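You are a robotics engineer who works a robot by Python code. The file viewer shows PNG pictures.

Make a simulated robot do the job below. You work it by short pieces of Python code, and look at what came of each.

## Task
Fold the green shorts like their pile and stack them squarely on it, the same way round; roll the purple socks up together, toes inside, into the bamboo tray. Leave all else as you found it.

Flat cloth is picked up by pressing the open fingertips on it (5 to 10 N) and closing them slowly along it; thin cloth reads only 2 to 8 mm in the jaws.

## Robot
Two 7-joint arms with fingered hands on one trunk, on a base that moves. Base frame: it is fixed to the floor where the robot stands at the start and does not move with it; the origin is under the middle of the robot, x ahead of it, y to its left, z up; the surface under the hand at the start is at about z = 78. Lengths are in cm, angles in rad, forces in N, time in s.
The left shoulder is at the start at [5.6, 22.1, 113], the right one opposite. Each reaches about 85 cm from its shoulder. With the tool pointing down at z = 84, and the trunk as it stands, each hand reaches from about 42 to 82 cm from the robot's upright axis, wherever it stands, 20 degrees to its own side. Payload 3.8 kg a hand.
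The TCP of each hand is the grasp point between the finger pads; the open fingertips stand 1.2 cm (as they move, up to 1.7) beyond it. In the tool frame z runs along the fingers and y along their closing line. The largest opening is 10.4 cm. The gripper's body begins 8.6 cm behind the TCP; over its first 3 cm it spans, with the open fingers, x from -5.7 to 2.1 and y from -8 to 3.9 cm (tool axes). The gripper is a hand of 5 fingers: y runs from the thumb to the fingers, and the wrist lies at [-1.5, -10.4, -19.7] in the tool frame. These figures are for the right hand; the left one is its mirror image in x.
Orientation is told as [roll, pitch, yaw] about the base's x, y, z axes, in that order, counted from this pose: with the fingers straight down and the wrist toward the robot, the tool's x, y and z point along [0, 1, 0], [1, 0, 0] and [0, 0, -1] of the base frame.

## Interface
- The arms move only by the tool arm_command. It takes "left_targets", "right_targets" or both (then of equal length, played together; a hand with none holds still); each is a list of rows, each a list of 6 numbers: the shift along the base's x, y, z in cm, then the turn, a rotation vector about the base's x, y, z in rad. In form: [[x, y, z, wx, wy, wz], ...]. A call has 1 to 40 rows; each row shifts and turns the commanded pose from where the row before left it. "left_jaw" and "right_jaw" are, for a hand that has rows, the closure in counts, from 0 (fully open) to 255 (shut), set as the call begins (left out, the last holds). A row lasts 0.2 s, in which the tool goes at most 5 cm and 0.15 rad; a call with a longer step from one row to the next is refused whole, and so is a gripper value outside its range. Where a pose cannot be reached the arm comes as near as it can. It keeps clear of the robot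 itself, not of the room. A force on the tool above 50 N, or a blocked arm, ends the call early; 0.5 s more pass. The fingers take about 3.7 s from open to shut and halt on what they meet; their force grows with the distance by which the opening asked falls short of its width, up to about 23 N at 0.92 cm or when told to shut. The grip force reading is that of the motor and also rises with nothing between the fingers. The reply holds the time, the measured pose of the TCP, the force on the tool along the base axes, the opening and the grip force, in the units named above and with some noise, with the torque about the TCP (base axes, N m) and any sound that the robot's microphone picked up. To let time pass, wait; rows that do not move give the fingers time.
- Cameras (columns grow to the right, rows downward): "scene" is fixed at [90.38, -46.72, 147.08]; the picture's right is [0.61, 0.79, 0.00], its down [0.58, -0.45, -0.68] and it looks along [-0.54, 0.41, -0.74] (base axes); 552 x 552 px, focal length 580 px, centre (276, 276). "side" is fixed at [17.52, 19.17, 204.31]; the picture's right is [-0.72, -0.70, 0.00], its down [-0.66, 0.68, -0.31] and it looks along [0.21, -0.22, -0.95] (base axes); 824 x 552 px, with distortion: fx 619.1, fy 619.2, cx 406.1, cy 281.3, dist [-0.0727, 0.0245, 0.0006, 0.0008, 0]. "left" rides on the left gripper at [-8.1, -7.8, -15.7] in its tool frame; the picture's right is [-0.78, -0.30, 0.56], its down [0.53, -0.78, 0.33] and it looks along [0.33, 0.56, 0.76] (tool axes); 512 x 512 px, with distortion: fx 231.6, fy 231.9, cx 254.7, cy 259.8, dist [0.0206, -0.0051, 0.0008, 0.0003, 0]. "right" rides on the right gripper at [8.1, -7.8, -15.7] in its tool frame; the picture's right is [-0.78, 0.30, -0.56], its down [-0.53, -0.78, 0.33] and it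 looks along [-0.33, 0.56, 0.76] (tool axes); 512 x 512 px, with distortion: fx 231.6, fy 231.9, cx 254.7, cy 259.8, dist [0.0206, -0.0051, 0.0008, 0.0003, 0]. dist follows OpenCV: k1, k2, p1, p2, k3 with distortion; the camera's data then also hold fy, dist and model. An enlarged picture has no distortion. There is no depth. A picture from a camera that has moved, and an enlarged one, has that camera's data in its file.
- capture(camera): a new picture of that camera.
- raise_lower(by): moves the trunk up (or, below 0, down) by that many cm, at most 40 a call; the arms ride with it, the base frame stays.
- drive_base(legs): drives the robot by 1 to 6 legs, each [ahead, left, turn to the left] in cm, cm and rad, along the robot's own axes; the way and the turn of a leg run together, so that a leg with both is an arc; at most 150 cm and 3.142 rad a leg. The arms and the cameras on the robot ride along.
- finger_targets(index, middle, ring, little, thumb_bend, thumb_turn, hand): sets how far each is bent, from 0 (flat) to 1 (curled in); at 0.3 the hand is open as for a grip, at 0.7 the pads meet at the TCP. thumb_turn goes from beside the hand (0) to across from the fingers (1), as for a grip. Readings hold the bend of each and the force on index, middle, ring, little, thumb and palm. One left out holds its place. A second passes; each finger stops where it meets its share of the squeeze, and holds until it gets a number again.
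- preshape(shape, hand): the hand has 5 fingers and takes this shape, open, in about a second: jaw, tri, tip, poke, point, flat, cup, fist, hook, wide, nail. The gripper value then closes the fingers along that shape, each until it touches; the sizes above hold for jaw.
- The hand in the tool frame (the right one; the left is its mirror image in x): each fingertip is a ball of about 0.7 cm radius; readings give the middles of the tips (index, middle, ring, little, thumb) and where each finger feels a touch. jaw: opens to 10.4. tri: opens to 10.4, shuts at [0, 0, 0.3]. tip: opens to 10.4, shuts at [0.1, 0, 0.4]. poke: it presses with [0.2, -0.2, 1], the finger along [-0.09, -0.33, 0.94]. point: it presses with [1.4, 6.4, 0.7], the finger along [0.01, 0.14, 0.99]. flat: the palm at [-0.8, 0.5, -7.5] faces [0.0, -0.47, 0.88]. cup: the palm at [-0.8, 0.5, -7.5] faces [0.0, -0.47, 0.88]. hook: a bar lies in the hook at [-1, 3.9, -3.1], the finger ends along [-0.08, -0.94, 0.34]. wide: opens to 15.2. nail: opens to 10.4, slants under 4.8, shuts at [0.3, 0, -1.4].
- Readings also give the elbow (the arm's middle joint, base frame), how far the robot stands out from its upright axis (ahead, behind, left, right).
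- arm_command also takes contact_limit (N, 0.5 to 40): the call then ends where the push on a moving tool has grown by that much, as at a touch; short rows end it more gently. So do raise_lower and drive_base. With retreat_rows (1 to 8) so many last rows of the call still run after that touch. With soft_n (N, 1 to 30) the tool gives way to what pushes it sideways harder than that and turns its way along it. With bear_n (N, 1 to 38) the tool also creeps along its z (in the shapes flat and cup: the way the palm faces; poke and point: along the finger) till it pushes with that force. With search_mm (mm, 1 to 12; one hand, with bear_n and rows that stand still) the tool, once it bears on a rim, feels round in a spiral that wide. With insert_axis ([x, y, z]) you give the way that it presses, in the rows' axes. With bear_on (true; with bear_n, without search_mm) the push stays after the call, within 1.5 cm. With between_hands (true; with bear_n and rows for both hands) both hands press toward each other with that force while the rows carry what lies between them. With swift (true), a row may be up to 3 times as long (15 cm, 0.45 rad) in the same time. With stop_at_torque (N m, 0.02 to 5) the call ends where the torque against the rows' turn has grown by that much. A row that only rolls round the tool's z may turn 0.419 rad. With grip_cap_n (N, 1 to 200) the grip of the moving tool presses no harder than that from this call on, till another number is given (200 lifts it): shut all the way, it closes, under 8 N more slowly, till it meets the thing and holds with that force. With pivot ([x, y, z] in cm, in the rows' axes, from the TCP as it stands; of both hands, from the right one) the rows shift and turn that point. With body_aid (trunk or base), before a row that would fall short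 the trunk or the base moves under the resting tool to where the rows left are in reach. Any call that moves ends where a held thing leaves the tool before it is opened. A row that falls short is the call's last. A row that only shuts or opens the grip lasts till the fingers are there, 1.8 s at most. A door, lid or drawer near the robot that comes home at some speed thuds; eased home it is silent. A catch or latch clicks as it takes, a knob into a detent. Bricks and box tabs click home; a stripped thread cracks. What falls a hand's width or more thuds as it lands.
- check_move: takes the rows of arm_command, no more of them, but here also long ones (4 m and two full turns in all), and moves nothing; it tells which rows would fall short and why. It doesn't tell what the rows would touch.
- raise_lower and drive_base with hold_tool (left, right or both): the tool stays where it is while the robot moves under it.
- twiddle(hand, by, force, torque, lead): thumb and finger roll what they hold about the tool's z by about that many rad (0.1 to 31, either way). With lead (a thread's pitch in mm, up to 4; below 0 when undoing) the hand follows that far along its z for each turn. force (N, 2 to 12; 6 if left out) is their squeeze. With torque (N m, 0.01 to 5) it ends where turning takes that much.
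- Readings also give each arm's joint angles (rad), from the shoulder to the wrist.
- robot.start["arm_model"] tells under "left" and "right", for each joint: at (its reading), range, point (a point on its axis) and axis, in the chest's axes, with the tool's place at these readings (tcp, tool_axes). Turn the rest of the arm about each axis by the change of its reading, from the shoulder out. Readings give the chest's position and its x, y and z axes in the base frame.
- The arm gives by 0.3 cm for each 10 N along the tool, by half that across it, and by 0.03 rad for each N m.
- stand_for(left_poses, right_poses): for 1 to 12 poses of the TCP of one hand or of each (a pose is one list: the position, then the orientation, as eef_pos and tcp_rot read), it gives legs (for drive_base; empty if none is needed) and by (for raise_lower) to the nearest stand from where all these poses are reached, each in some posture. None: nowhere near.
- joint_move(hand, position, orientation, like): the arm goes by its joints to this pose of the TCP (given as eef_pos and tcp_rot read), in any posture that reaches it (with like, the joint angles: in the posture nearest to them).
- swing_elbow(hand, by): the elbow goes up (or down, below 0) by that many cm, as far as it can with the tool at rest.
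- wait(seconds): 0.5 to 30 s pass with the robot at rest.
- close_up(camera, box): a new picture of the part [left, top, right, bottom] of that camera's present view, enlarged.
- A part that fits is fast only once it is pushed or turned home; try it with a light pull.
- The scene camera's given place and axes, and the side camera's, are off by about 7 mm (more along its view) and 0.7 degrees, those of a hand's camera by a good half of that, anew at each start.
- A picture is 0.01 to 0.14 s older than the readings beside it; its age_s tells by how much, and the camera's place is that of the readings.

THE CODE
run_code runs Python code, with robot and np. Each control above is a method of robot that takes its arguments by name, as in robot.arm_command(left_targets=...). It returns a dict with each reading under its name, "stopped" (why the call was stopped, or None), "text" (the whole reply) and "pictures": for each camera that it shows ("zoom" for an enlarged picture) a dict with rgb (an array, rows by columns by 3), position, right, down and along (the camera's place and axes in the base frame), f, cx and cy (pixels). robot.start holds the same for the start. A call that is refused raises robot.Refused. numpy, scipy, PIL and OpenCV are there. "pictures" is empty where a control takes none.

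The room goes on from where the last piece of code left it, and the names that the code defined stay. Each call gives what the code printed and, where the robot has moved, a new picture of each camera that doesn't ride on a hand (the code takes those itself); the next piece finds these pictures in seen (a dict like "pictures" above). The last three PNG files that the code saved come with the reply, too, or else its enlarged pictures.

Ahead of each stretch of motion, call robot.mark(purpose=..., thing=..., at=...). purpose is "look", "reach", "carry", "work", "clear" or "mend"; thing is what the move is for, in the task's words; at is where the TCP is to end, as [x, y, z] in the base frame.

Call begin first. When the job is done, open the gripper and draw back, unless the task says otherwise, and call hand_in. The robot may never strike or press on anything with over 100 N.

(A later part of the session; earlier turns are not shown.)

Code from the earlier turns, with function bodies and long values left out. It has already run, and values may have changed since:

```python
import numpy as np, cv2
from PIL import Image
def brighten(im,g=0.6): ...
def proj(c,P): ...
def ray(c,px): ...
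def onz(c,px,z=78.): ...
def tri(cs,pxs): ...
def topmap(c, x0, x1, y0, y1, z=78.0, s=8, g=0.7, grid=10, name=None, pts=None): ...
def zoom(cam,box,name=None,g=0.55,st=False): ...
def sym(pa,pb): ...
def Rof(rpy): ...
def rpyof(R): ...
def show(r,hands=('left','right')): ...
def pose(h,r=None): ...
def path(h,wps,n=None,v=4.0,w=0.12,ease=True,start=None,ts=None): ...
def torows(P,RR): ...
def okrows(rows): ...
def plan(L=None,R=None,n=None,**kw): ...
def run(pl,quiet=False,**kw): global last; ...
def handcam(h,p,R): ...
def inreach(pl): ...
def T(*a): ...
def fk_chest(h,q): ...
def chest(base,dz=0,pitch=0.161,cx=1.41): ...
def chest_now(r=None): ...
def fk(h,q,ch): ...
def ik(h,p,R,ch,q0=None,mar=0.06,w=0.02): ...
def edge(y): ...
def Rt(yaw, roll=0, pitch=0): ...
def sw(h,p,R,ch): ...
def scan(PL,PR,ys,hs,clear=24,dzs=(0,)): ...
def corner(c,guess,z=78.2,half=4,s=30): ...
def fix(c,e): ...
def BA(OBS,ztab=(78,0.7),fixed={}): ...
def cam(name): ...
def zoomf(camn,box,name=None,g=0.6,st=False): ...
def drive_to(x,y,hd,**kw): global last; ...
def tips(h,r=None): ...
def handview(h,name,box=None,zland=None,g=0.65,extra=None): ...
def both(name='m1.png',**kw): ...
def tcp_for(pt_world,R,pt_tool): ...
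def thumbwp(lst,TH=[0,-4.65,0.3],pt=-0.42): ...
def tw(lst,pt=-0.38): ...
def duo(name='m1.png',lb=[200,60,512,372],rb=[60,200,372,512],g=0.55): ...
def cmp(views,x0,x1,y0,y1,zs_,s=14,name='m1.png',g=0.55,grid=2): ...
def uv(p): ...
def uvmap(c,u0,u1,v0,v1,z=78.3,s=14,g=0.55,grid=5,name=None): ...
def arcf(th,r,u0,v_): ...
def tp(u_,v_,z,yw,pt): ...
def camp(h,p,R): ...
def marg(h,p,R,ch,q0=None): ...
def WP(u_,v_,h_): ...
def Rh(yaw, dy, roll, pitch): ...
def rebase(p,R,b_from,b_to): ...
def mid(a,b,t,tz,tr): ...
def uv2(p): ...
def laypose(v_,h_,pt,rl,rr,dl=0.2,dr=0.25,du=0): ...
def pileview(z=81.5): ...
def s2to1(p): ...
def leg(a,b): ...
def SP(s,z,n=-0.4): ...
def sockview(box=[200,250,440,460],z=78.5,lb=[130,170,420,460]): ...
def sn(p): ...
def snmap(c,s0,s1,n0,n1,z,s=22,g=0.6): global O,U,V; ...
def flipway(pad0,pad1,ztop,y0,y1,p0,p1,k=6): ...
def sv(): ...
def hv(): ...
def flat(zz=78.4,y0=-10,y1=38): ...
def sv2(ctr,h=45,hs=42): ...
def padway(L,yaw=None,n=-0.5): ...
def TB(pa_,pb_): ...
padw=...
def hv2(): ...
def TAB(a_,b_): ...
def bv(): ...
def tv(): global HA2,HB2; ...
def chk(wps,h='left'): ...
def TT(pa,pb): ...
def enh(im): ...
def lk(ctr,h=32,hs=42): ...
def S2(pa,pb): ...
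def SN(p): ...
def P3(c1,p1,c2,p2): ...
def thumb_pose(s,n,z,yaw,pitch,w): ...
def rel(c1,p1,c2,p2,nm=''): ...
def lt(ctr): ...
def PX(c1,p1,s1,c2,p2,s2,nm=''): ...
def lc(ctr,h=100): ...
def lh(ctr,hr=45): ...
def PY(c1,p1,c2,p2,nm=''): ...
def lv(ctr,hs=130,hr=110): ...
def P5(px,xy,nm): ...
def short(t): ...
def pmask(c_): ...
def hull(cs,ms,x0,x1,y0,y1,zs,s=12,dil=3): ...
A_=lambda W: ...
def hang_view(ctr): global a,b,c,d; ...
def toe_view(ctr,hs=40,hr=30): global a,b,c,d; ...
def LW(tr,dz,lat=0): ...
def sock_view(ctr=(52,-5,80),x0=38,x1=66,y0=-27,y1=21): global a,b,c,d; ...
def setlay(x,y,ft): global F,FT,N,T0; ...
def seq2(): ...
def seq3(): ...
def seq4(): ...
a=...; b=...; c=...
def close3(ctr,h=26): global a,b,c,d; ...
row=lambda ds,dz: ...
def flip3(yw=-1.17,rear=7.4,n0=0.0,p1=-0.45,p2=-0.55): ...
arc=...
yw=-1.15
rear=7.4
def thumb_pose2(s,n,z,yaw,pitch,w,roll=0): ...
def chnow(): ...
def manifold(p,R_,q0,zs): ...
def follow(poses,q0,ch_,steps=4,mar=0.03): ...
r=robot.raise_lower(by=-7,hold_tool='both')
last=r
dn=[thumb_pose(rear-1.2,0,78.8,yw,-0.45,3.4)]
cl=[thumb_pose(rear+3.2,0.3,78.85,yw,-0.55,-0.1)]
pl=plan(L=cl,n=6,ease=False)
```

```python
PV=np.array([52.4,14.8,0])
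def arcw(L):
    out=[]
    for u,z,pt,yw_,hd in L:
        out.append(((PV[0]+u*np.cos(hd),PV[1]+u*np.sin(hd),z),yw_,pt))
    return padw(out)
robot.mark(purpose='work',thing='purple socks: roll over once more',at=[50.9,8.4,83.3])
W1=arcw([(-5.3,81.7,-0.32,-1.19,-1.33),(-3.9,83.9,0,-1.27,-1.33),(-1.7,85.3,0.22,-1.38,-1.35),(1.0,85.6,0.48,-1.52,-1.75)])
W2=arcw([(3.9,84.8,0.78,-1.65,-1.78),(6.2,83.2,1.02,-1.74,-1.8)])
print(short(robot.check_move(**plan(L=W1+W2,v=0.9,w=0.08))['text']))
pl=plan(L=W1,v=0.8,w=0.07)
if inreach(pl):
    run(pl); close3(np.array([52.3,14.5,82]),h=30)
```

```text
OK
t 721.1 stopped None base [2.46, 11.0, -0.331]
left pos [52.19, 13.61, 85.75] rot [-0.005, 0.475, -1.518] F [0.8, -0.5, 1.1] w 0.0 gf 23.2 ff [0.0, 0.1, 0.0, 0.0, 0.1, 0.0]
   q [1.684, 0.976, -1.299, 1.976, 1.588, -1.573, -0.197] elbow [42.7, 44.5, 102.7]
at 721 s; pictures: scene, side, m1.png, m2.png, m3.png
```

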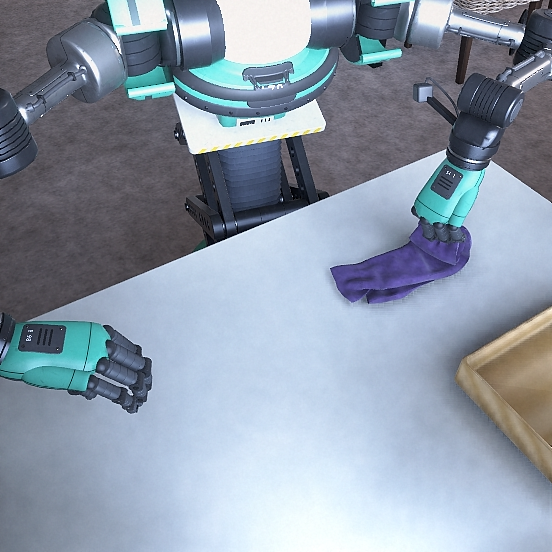

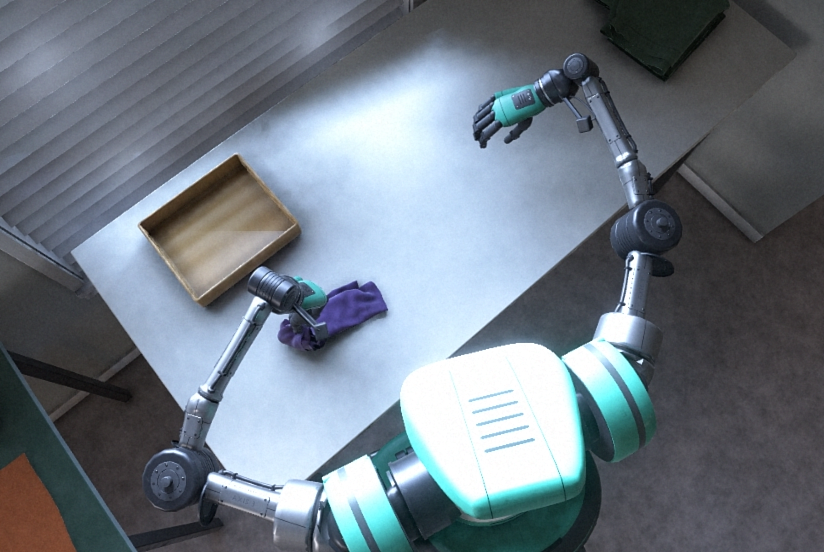

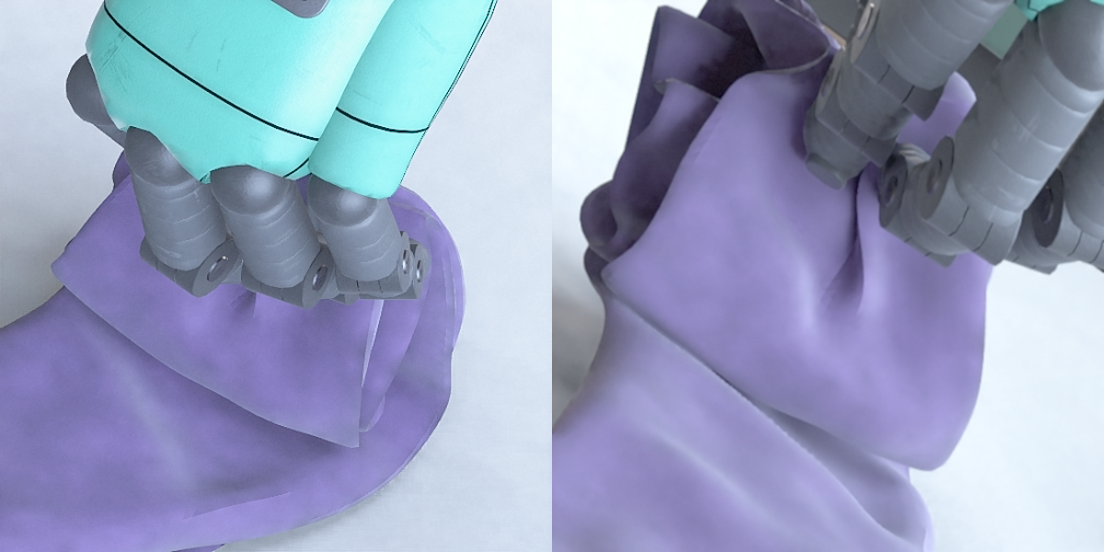

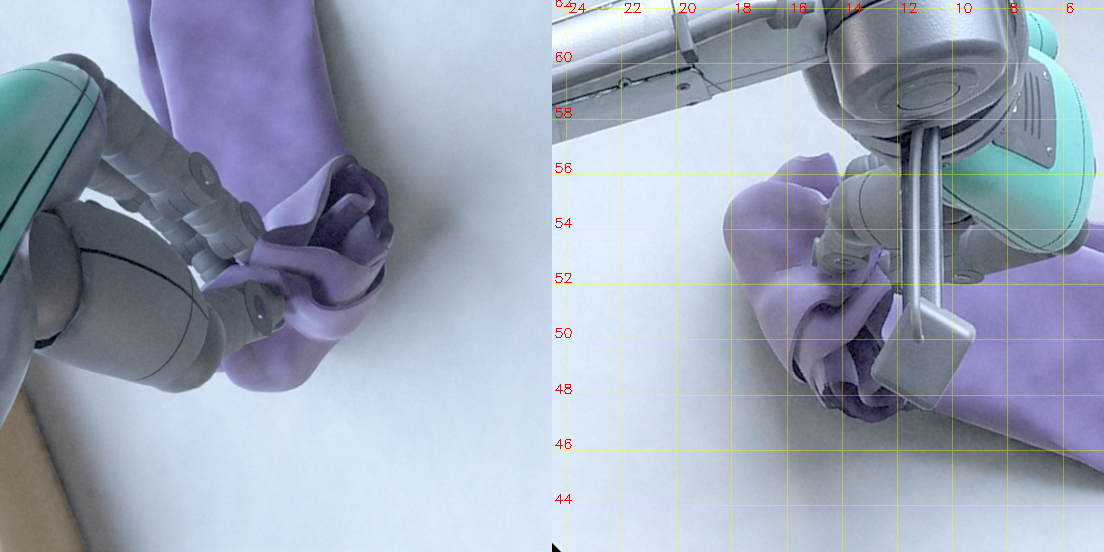

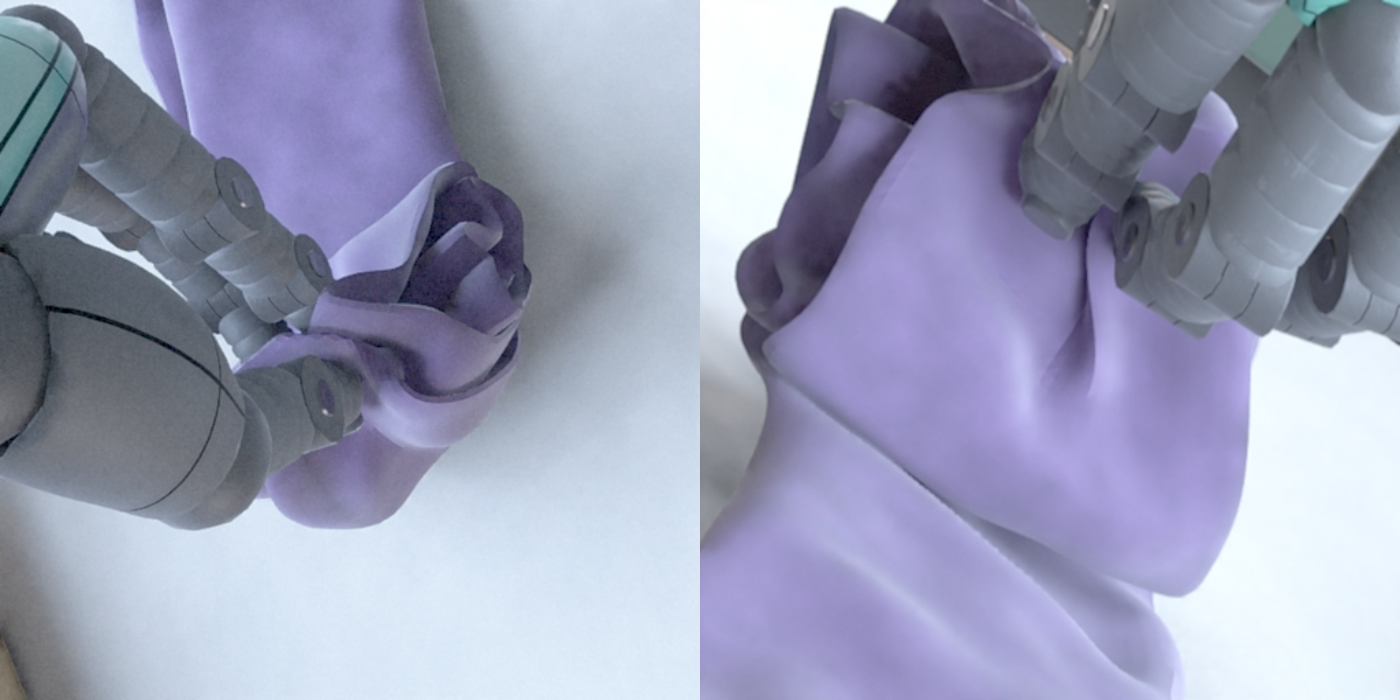

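```python
PX(a,(55,270),552,b,(65,345),700,'nose right')
PX(a,(357,445),552,b,(490,595),700,'nose left')
PX(c,(462,165),700,b,(65,345),700,'nose right (left cam)')
Image.fromarray(np.zeros((8,8,3),np.uint8)).save('m1.png')
```

```text
nose right [47.7 11.7 80.4] s 18.6 n -5.8 [[-0.0, -3.0], [2.0, 5.0]]
nose left [55.9 14.  79.5] s 19.0 n 2.7 [[-0.0, -3.0], [1.0, 3.0]]
nose right (left cam) [47.7 11.7 80.5] s 18.6 n -5.8 [[3.0, -1.0], [5.0, 3.0]]
at 721 s; pictures: m1.png
```

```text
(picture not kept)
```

```python
PV=np.array([52.0,12.85,0])
W2=arcw([(1.4,85.5,0.62,-1.6,-1.68),(3.9,84.7,0.83,-1.69,-1.68),(6.1,83.2,1.02,-1.76,-1.69)])
pl=plan(L=W2,v=0.7,w=0.06)
if inreach(pl):
    run(pl); close3(np.array([51.8,10.5,81]),h=32)
```

```text
t 724.6 stopped None base [2.46, 11.0, -0.331]
left pos [51.29, 6.53, 83.44] rot [0.011, 1.021, -1.758] F [1.9, -0.1, 2.0] w 0.0 gf 23.4 ff [0.0, 0.0, 0.1, 0.0, 0.0, 0.0]
   q [1.925, 0.374, -1.738, 1.613, 1.567, -1.799, -0.215] elbow [47.0, 27.61, 106.9]
at 727 s; pictures: scene, side, m1.png, m2.png, m3.png
```

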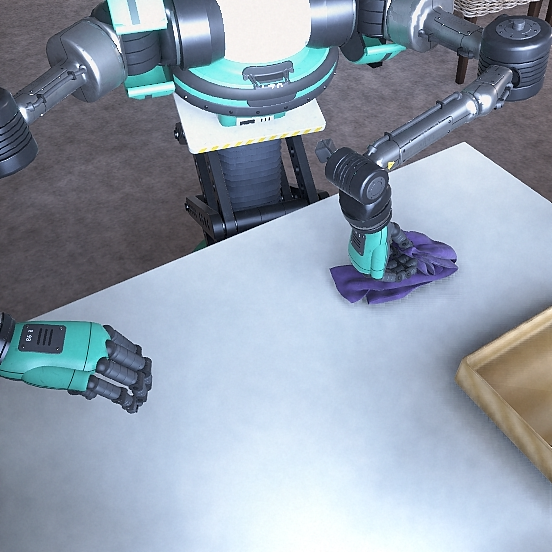

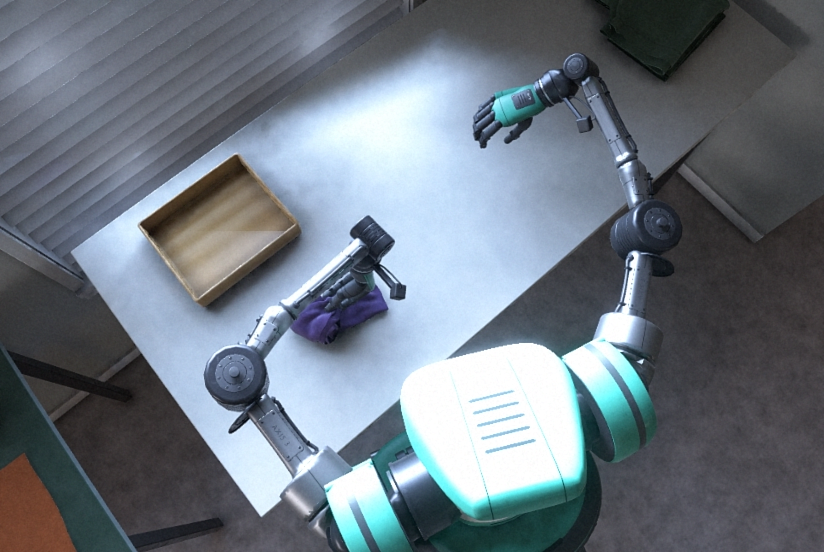

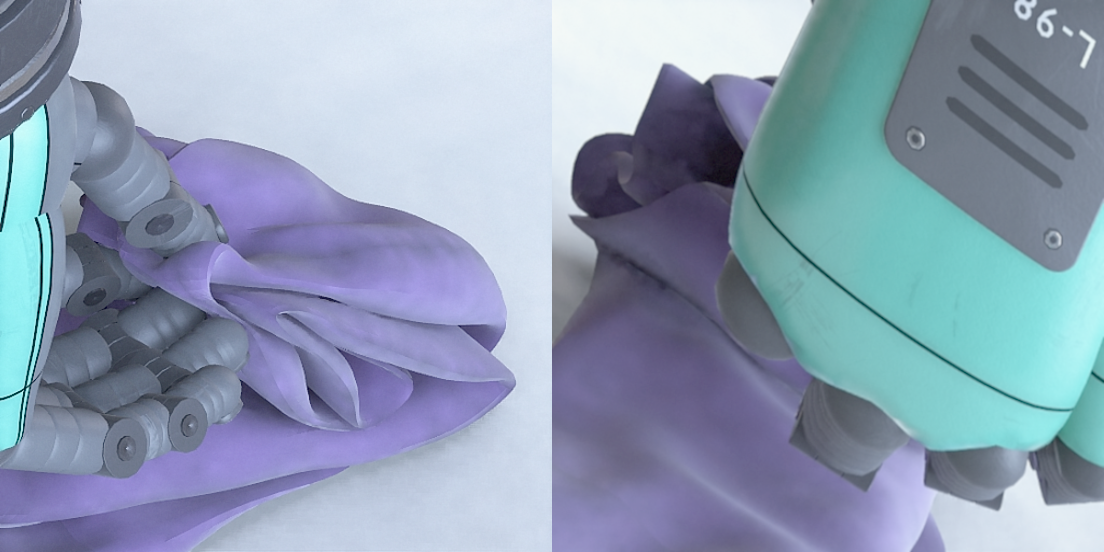

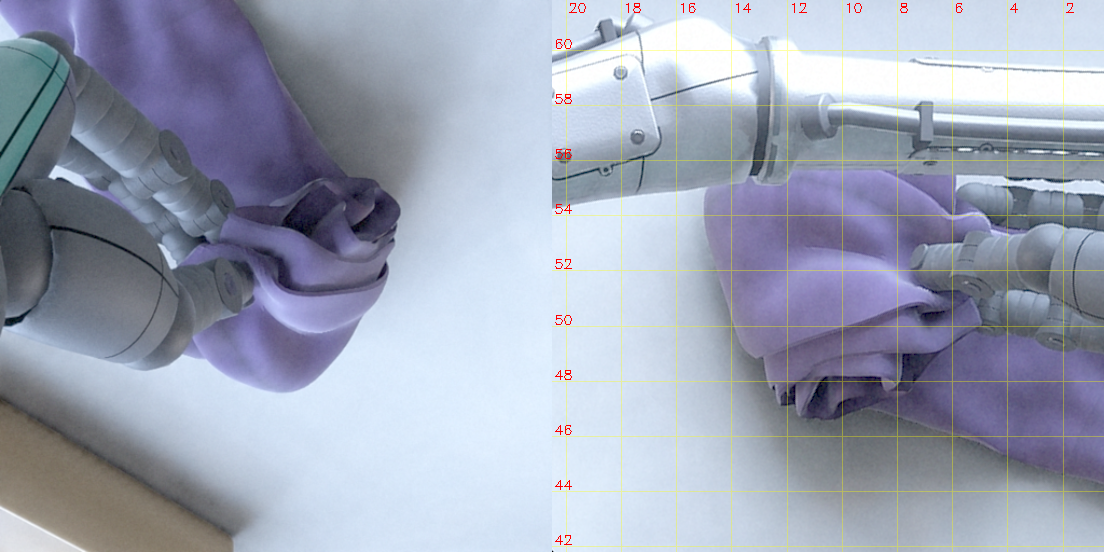

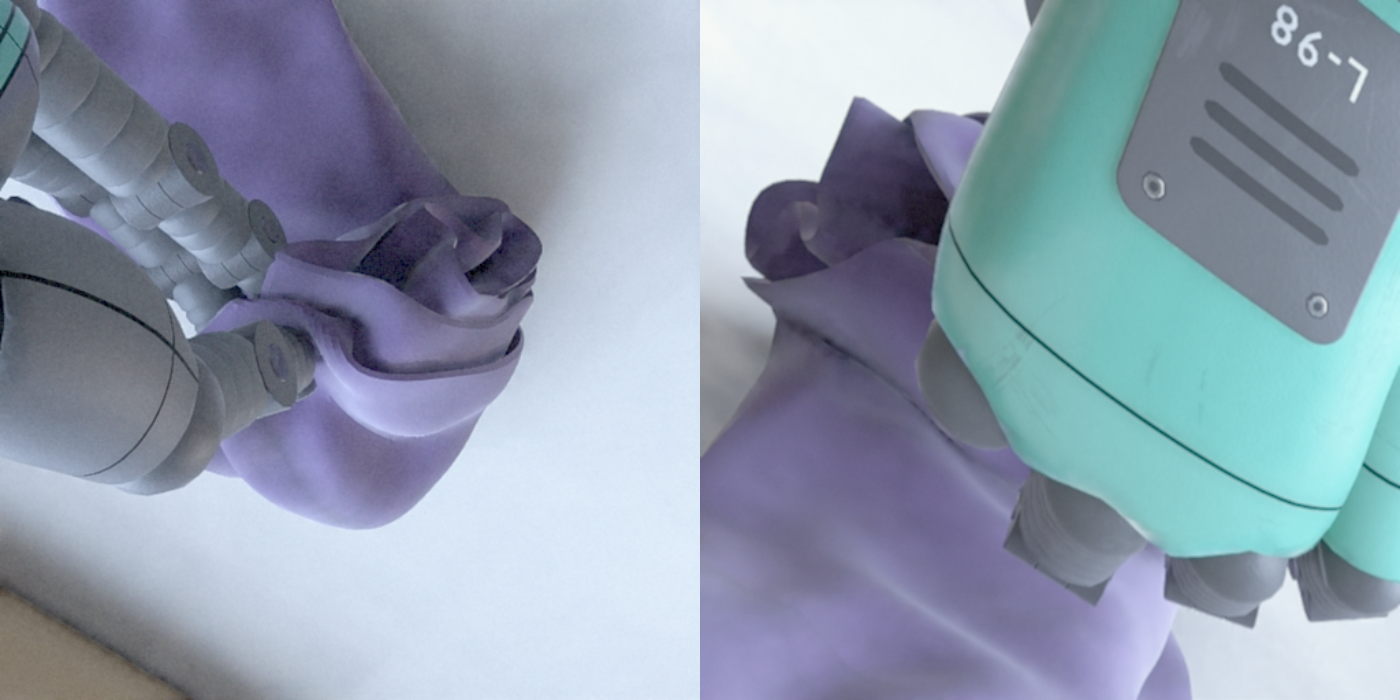

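```python
setlay(53.0,14.0,-1.76)
pl=plan(L=padw([((51.25,6.3,82.55),-1.76,1.05)]),v=0.4,w=0.04)
if inreach(pl):
    run(pl)
    robot.mark(purpose='clear',thing='purple socks (roll)',at=[50.8,3.5,87])
    pl={'left_targets':[row(0.05,0.05)]*2+[row(0.15,0.1)]*3+[row(0.45,0.2)]*4}
    if inreach(pl):
        run(pl,left_jaw=185); close3(np.array([51.8,9.5,81]),h=32)
```

```text
t 731.3 stopped None base [2.46, 11.0, -0.331]
left pos [51.23, 5.95, 82.67] rot [-0.002, 1.056, -1.759] F [1.6, 0.5, 2.2] w 0.0 gf 23.1 ff [0.0, 0.0, 0.1, 0.0, 0.1, 0.0]
   q [1.969, 0.318, -1.817, 1.567, 1.614, -1.77, -0.209] elbow [46.8, 26.0, 107.68]
t 734.0 stopped None base [2.46, 11.0, -0.331]
left pos [50.79, 3.66, 83.93] rot [-0.002, 1.056, -1.759] F [1.6, 0.4, 1.7] w 2.82 gf 0.0 ff [0.1, 0.1, 0.1, 0.0, 0.0, 0.0]
   q [1.97, 0.246, -1.787, 1.499, 1.634, -1.799, -0.208] elbow [46.5, 24.0, 108.0]
at 734 s; pictures: scene, side, m1.png, m2.png, m3.png
```

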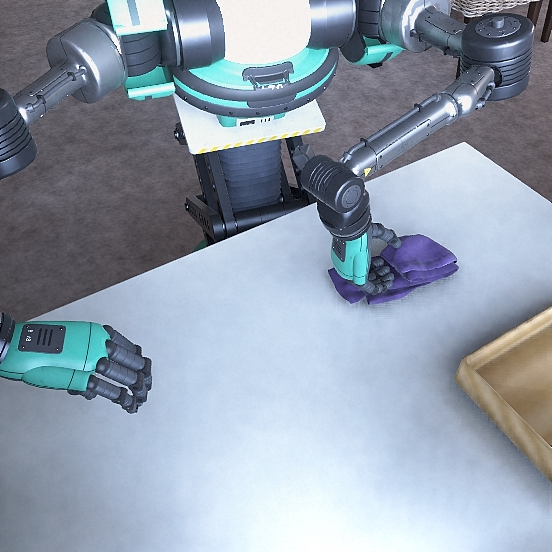

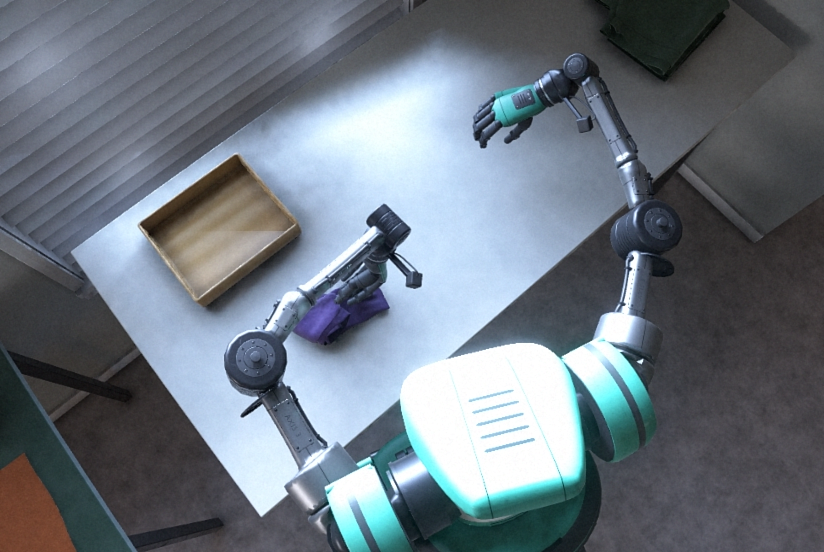

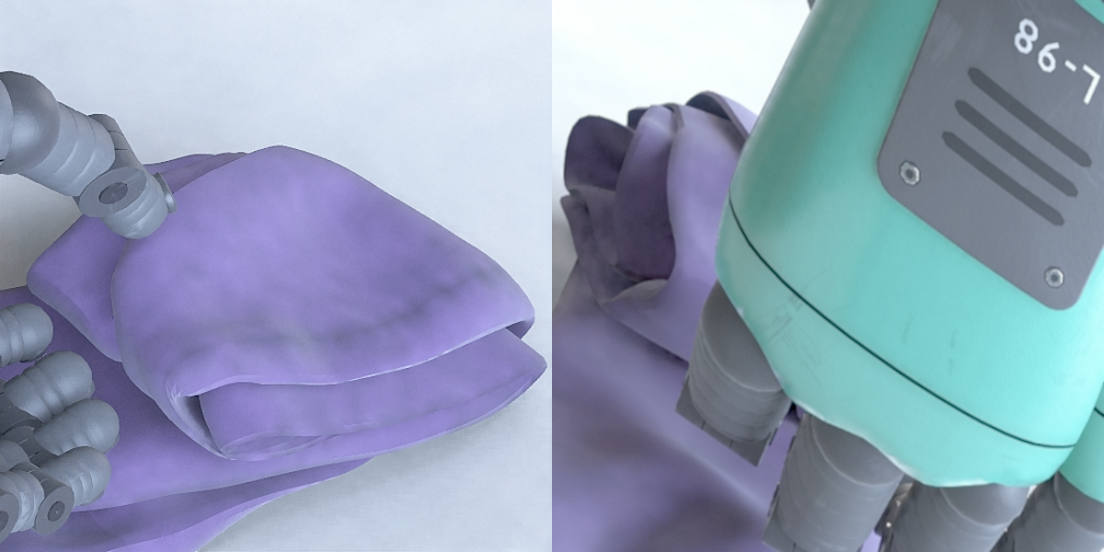

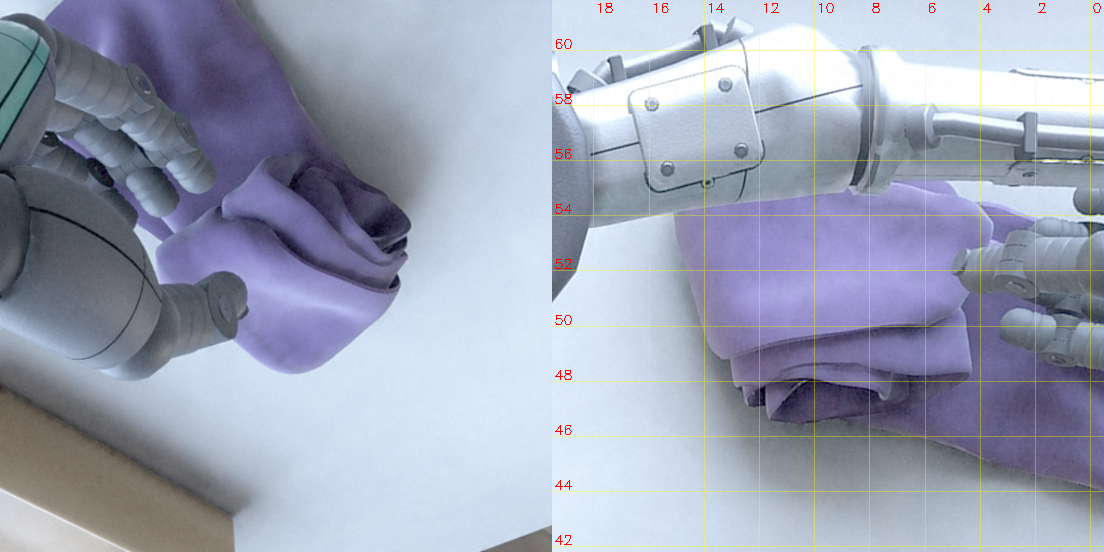

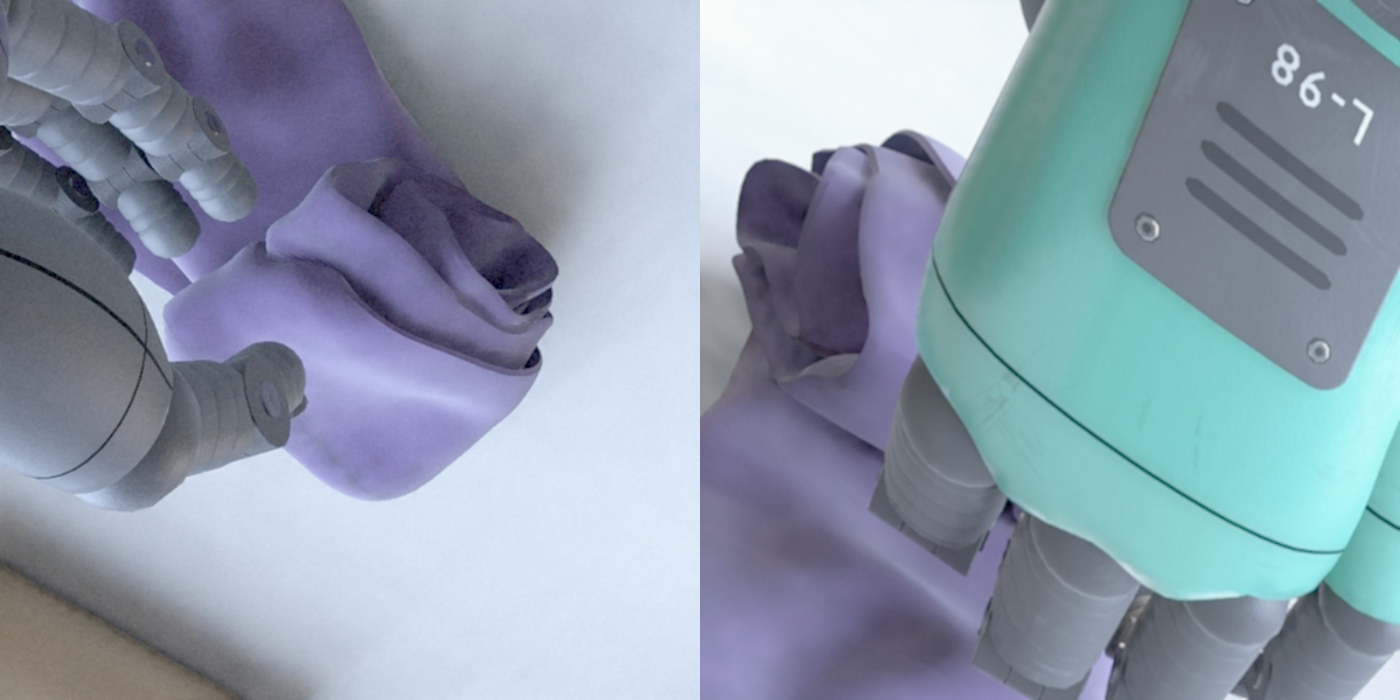

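```python
def trayway(x=80.5,yaw=-1.75,roll=0.0):
    L=[((60,8,101),0.0,0.3),((72,5,103),0.25,0.7),((x-1.5,4.5,98),0.35,1),((x-0.7,9.5,93),0.35,1),((x+0.3,15,88.5),0.35,1),((x+0.6,17,86),0.45,1),((x,14,85.3),0.75,1),((x-0.5,10.5,83.2),1.03,1),((x-0.7,9.5,85.5),0.7,1),((x-0.7,10,95),0.4,1)]
    out=[]
    for pad,pt,fr in L:
        R_=Rt(yaw,roll*fr,pt); out.append((tcp_for(pad,R_,[0,0,0.35]),R_))
    return out
setlay(52.0,14.3,-1.76)
pick=[(np.array([52,10,90.]),Rt(-1.76,0,0.3)),thumb_pose(-1.5,0,78.8,-1.76,-0.57,4),thumb_pose(3.35,0,78.8,-1.76,-0.57,-0.1)]
print(short(chk(pick)))
for yaw in (-1.6,-1.75,-1.9):
    for roll in (0,0.15):
        print(yaw,roll,chk(pick+trayway(yaw=yaw,roll=roll))[:200].split('\n')[0])
Image.fromarray(np.zeros((8,8,3),np.uint8)).save('m1.png')
```

```text
OK
-1.6 0 left hand would fall short: row 6, 7, 8, 9, 10, 11, 12, 13 (row 6: the arm is stretched; short by 8.7 cm and 0.105 rad; no clear posture reaches the last pose from here; it does with the base 10.0 cm 
-1.6 0.15 left hand would fall short: row 6, 7, 8, 9, 10, 11, 12, 13 (row 6: the arm is stretched; short by 5.2 cm and 0.07 rad; no clear posture reaches the last pose from here; it does with the base 10.0 cm a
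-1.75 0 left hand would fall short: row 5, 6, 7, 8, 9, 10, 11, 12, 13 (row 5: the arm is stretched; short by 0.8 cm and 0.017 rad; no clear posture reaches the last pose from here; it does with the base 10.0 
-1.75 0.15 left hand would fall short: row 6, 7, 8, 9, 10, 11, 12, 13 (row 6: the arm is stretched; short by 6.4 cm and 0.07 rad; no clear posture reaches the last pose from here; it does with the base 10.0 cm a
-1.9 0 left hand would fall short: row 5, 6, 7, 8, 9, 10, 11, 12, 13 (row 5: the arm is stretched; short by 1.6 cm and 0.035 rad; no clear posture reaches the last pose from here; it does with the base 10.0 
-1.9 0.15 left hand would fall short: row 6, 7, 8, 9, 10, 11, 12, 13 (row 6: the arm is stretched; short by 7.7 cm and 0.087 rad; no clear posture reaches the last pose from here; it does with the base 10.0 cm
at 734 s; pictures: scene, side, m1.png
```

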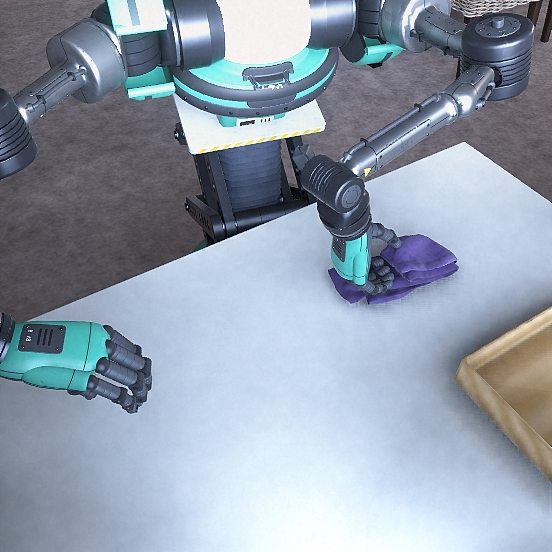

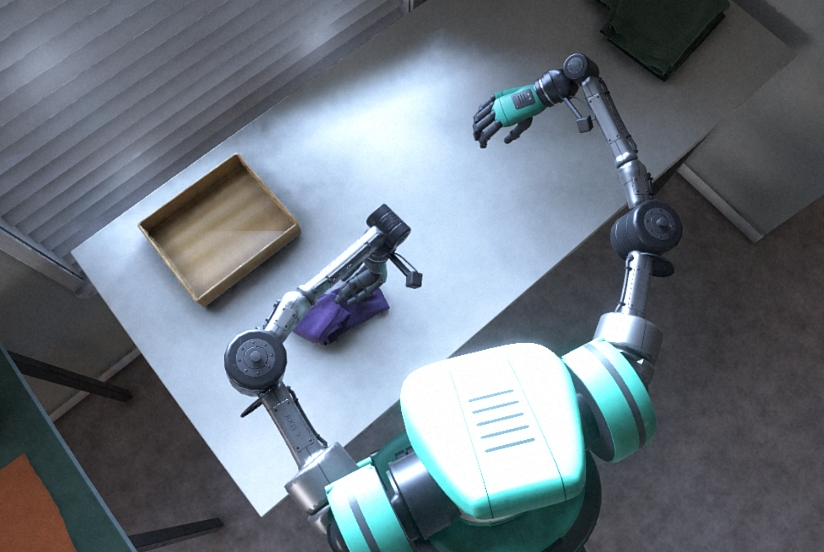

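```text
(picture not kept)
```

```python
def chest2(base,low):
    return chest(base,dz=-7.9,pitch=0.266,cx=4.8) if low else chest(base,dz=-0.2)
print(chest2([2.46,11,-0.331],True)[0],last['chest position'])
q_=np.array([1.5,1.2,-1.2,2.0,1.6,-1.3,-0.2])
for low in (True,False):
  for hd in (-0.835,-0.7):
    for yaw,roll in ((-1.75,0),(-1.9,0),(-1.75,0.12)):
        ch_=chest2([2.7,11.6,hd],low); tw=trayway(yaw=yaw,roll=roll)
        q1,_=ik('left',tw[0][0],tw[0][1],ch_,q_)
        o=follow(tw,q1,ch_,steps=3)
        print(low,hd,yaw,roll,'err',[float(e) for _,e in o],'q4min %.2f q6min %.2f q5max %.2f'%(min(q[3] for q,_ in o),min(q[5] for q,_ in o),max(q[4] for q,_ in o)))
Image.fromarray(np.zeros((8,8,3),np.uint8)).save('m1.png')
```

```text
[  6.99944557   9.44005324 105.7       ] [7.03, 9.4, 105.73]
True -0.835 -1.75 0 err [0.0, 0.0, 0.0, 0.0, 0.0, 0.0, 0.0, 0.0, 0.0, 0.0] q4min 0.77 q6min -1.89 q5max 2.15
True -0.835 -1.9 0 err [0.0, 0.0, 0.0, 0.0, 0.0, 0.0, 0.0, 0.0, 0.0, 0.0] q4min 0.72 q6min -1.94 q5max 2.19
True -0.835 -1.75 0.12 err [0.0, 0.0, 0.0, 0.0, 0.0, 0.0, 0.0, 0.0, 0.0, 0.0] q4min 0.99 q6min -1.83 q5max 2.13
True -0.7 -1.75 0 err [0.0, 0.0, 0.01, 0.0, 0.0, 0.0, 0.0, 0.0, 0.0, 0.0] q4min 0.48 q6min -1.87 q5max 2.08
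True -0.7 -1.9 0 err [0.0, 0.01, 0.02, 0.0, 0.0, 0.0, 0.0, 0.0, 0.0, 0.0] q4min 0.37 q6min -1.92 q5max 2.12
True -0.7 -1.75 0.12 err [0.0, 0.0, 0.0, 0.0, 0.0, 0.0, 0.0, 0.0, 0.0, 0.0] q4min 0.81 q6min -1.82 q5max 2.07
False -0.835 -1.75 0 err [0.0, 0.0, 0.01, 0.0, 0.0, 0.0, 0.0, 0.2, 0.0, 0.0] q4min 0.35 q6min -1.67 q5max 2.10
False -0.835 -1.9 0 err [0.0, 0.0, 0.01, 0.0, 0.0, 0.0, 0.0, 0.0, 0.0, 0.0] q4min 0.56 q6min -1.72 q5max 2.15
False -0.835 -1.75 0.12 err [0.0, 0.0, 0.0, 0.0, 0.0, 0.0, 0.0, 0.0, 0.0, 0.0] q4min 0.73 q6min -1.61 q5max 2.08
False -0.7 -1.75 0 err [0.0, 0.01, 0.67, 0.08, 0.11, 0.14, 0.33, 1.88, 0.67, 0.12] q4min 0.35 q6min -1.68 q5max 2.03
False -0.7 -1.9 0 err [0.0, 0.01, 0.97, 0.37, 0.38, 0.19, 0.0, 0.75, 0.2, 0.3] q4min 0.35 q6min -1.74 q5max 2.07
False -0.7 -1.75 0.12 err [0.0, 0.0, 0.01, 0.0, 0.0, 0.0, 0.0, 0.34, 0.0, 0.0] q4min 0.35 q6min -1.62 q5max 2.02
at 734 s; pictures: m1.png
```

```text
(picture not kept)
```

```python
robot.mark(purpose='reach',thing='purple socks (rear of the roll)',at=[float(x) for x in thumb_pose(-1.5,0,78.8,-1.76,-0.57,4.2)[0]])
W=padw([((50.8,3.6,86.3),-1.76,0.85),((51.4,7.5,89),-1.74,0.35)])+[thumb_pose(-2.6,0,84.6,-1.72,-0.45,4.2)]
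pl=plan(L=W,v=1.6,w=0.1)
if inreach(pl):
    run(pl,left_jaw=152); close3(np.array([51.8,9.5,80.5]),h=32); print([SN(t) for t in tips('left')])
```

```text
t 738.5 stopped None base [2.46, 11.0, -0.331]
left pos [52.13, 14.32, 86.14] rot [0.003, -0.451, -1.722] F [-0.8, -0.9, -0.1] w 3.99 gf 0.1 ff [0.0, 0.0, 0.0, 0.0, 0.0, 0.0]
   q [1.466, 1.463, -1.344, 1.984, 2.531, -0.901, -1.326] elbow [32.59, 54.49, 103.29]
['[51.2 11.7 87. ] s 2.7 n -0.3', '[52.8 11.5 87. ] s 2.6 n 1.3', '[54.5 11.3 87.3] s 2.5 n 3.0', '[56.1 11.5 88.5] s 2.0 n 4.5', '[52.5 16.8 84.7] s -2.5 n 0.0']
at 738 s; pictures: scene, side, m1.png, m2.png, m3.png
```

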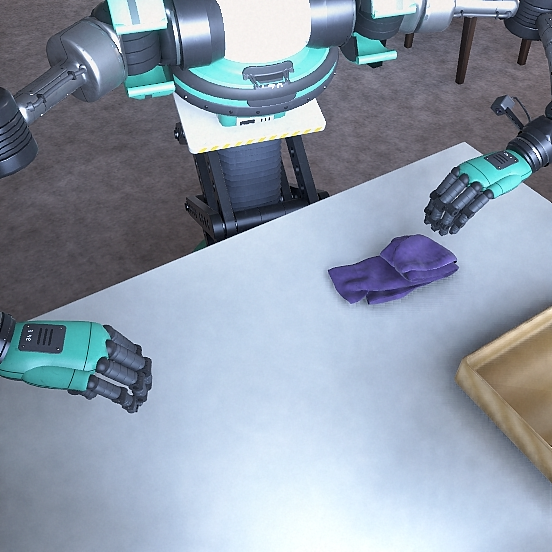

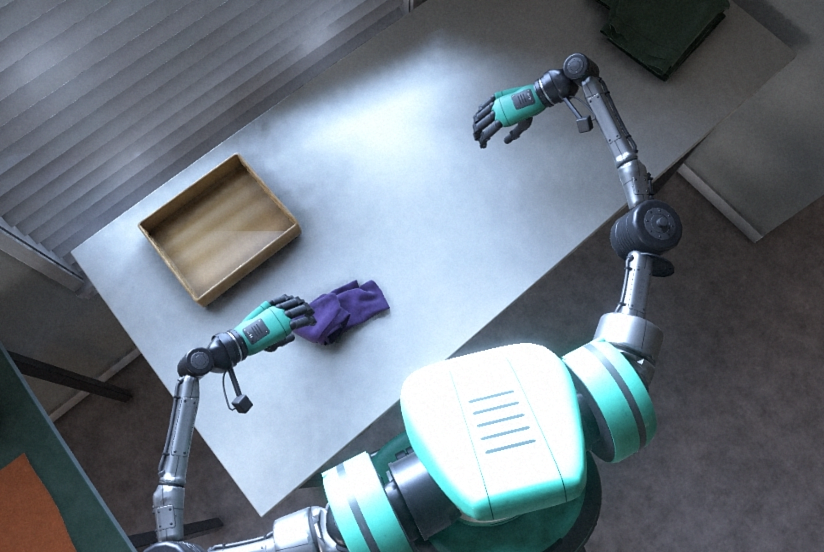

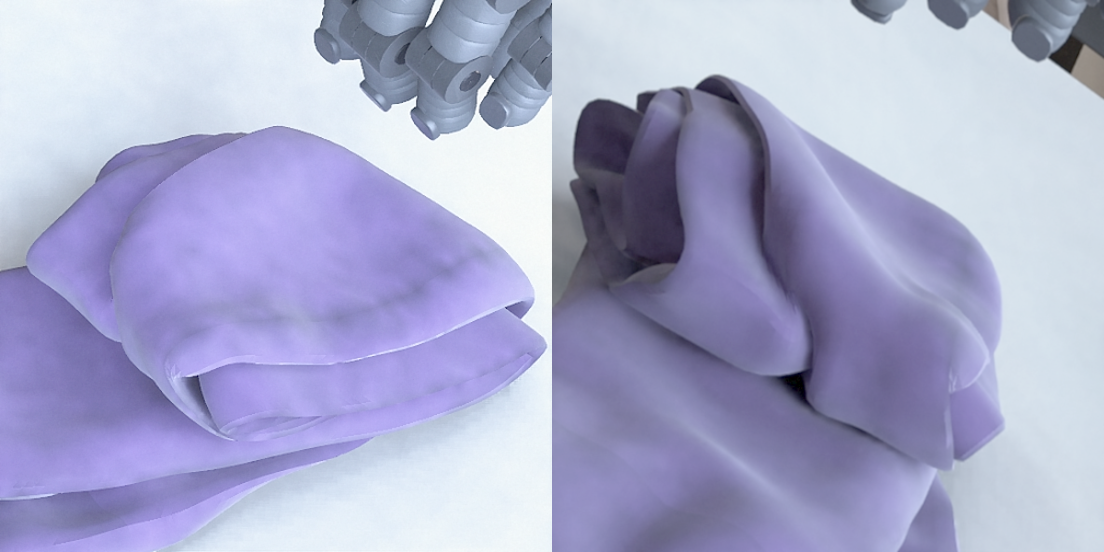

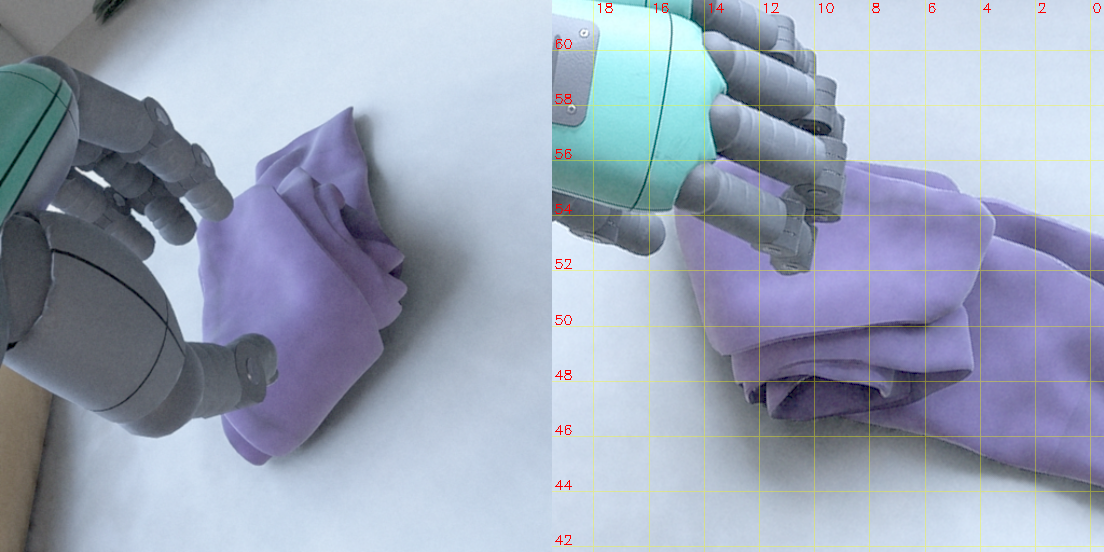

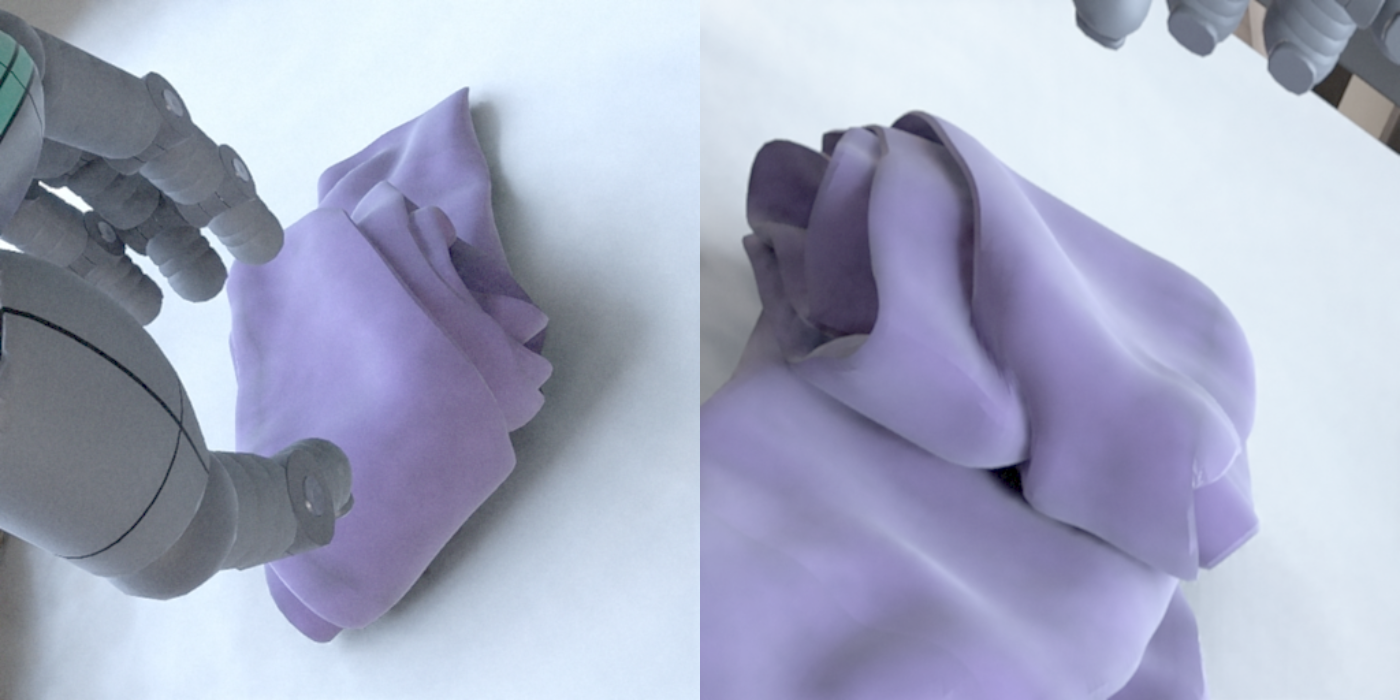

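```python
setlay(51.6,14.25,-1.55); yw=-1.55; w4=4.6
dn=[thumb_pose(-1.9,0,81.2,-1.6,-0.55,w4),thumb_pose(-1.35,0,78.85,yw,-0.57,w4)]
cl=[thumb_pose(3.7,0,78.85,yw,-0.57,-0.1)]
print(short(robot.check_move(**plan(L=dn+cl,v=0.6,w=0.05))['text']))
pl=plan(L=dn,v=0.9,w=0.05); pl['left_targets']+=[[0.]*6]*2
if inreach(pl) and 'fall short' not in robot.check_move(**plan(L=dn+cl,v=0.6,w=0.05))['text']:
    run(pl,left_jaw=140); close3(np.array([51.8,11,80.5]),h=32); print([SN(t) for t in tips('left')])
```

```text
OK
t 740.7 stopped None base [2.46, 11.0, -0.331]
left pos [51.64, 13.14, 80.72] rot [-0.007, -0.574, -1.548] F [-0.9, -0.6, 0.2] w 4.53 gf 0.1 ff [0.1, 0.1, 0.0, 0.1, 0.0, 0.0]
   q [1.29, 1.499, -1.41, 2.04, 2.77, -0.616, -1.63] elbow [31.4, 55.1, 102.6]
['[51.  10.4 82. ] s 3.8 n -0.7', '[52.8 10.4 82. ] s 3.9 n 1.1', '[54.5 10.6 82.3] s 3.7 n 2.9', '[56.  11.1 83.5] s 3.3 n 4.3', '[51.6 15.6 78.8] s -1.3 n 0.0']
at 741 s; pictures: scene, side, m1.png, m2.png, m3.png
```

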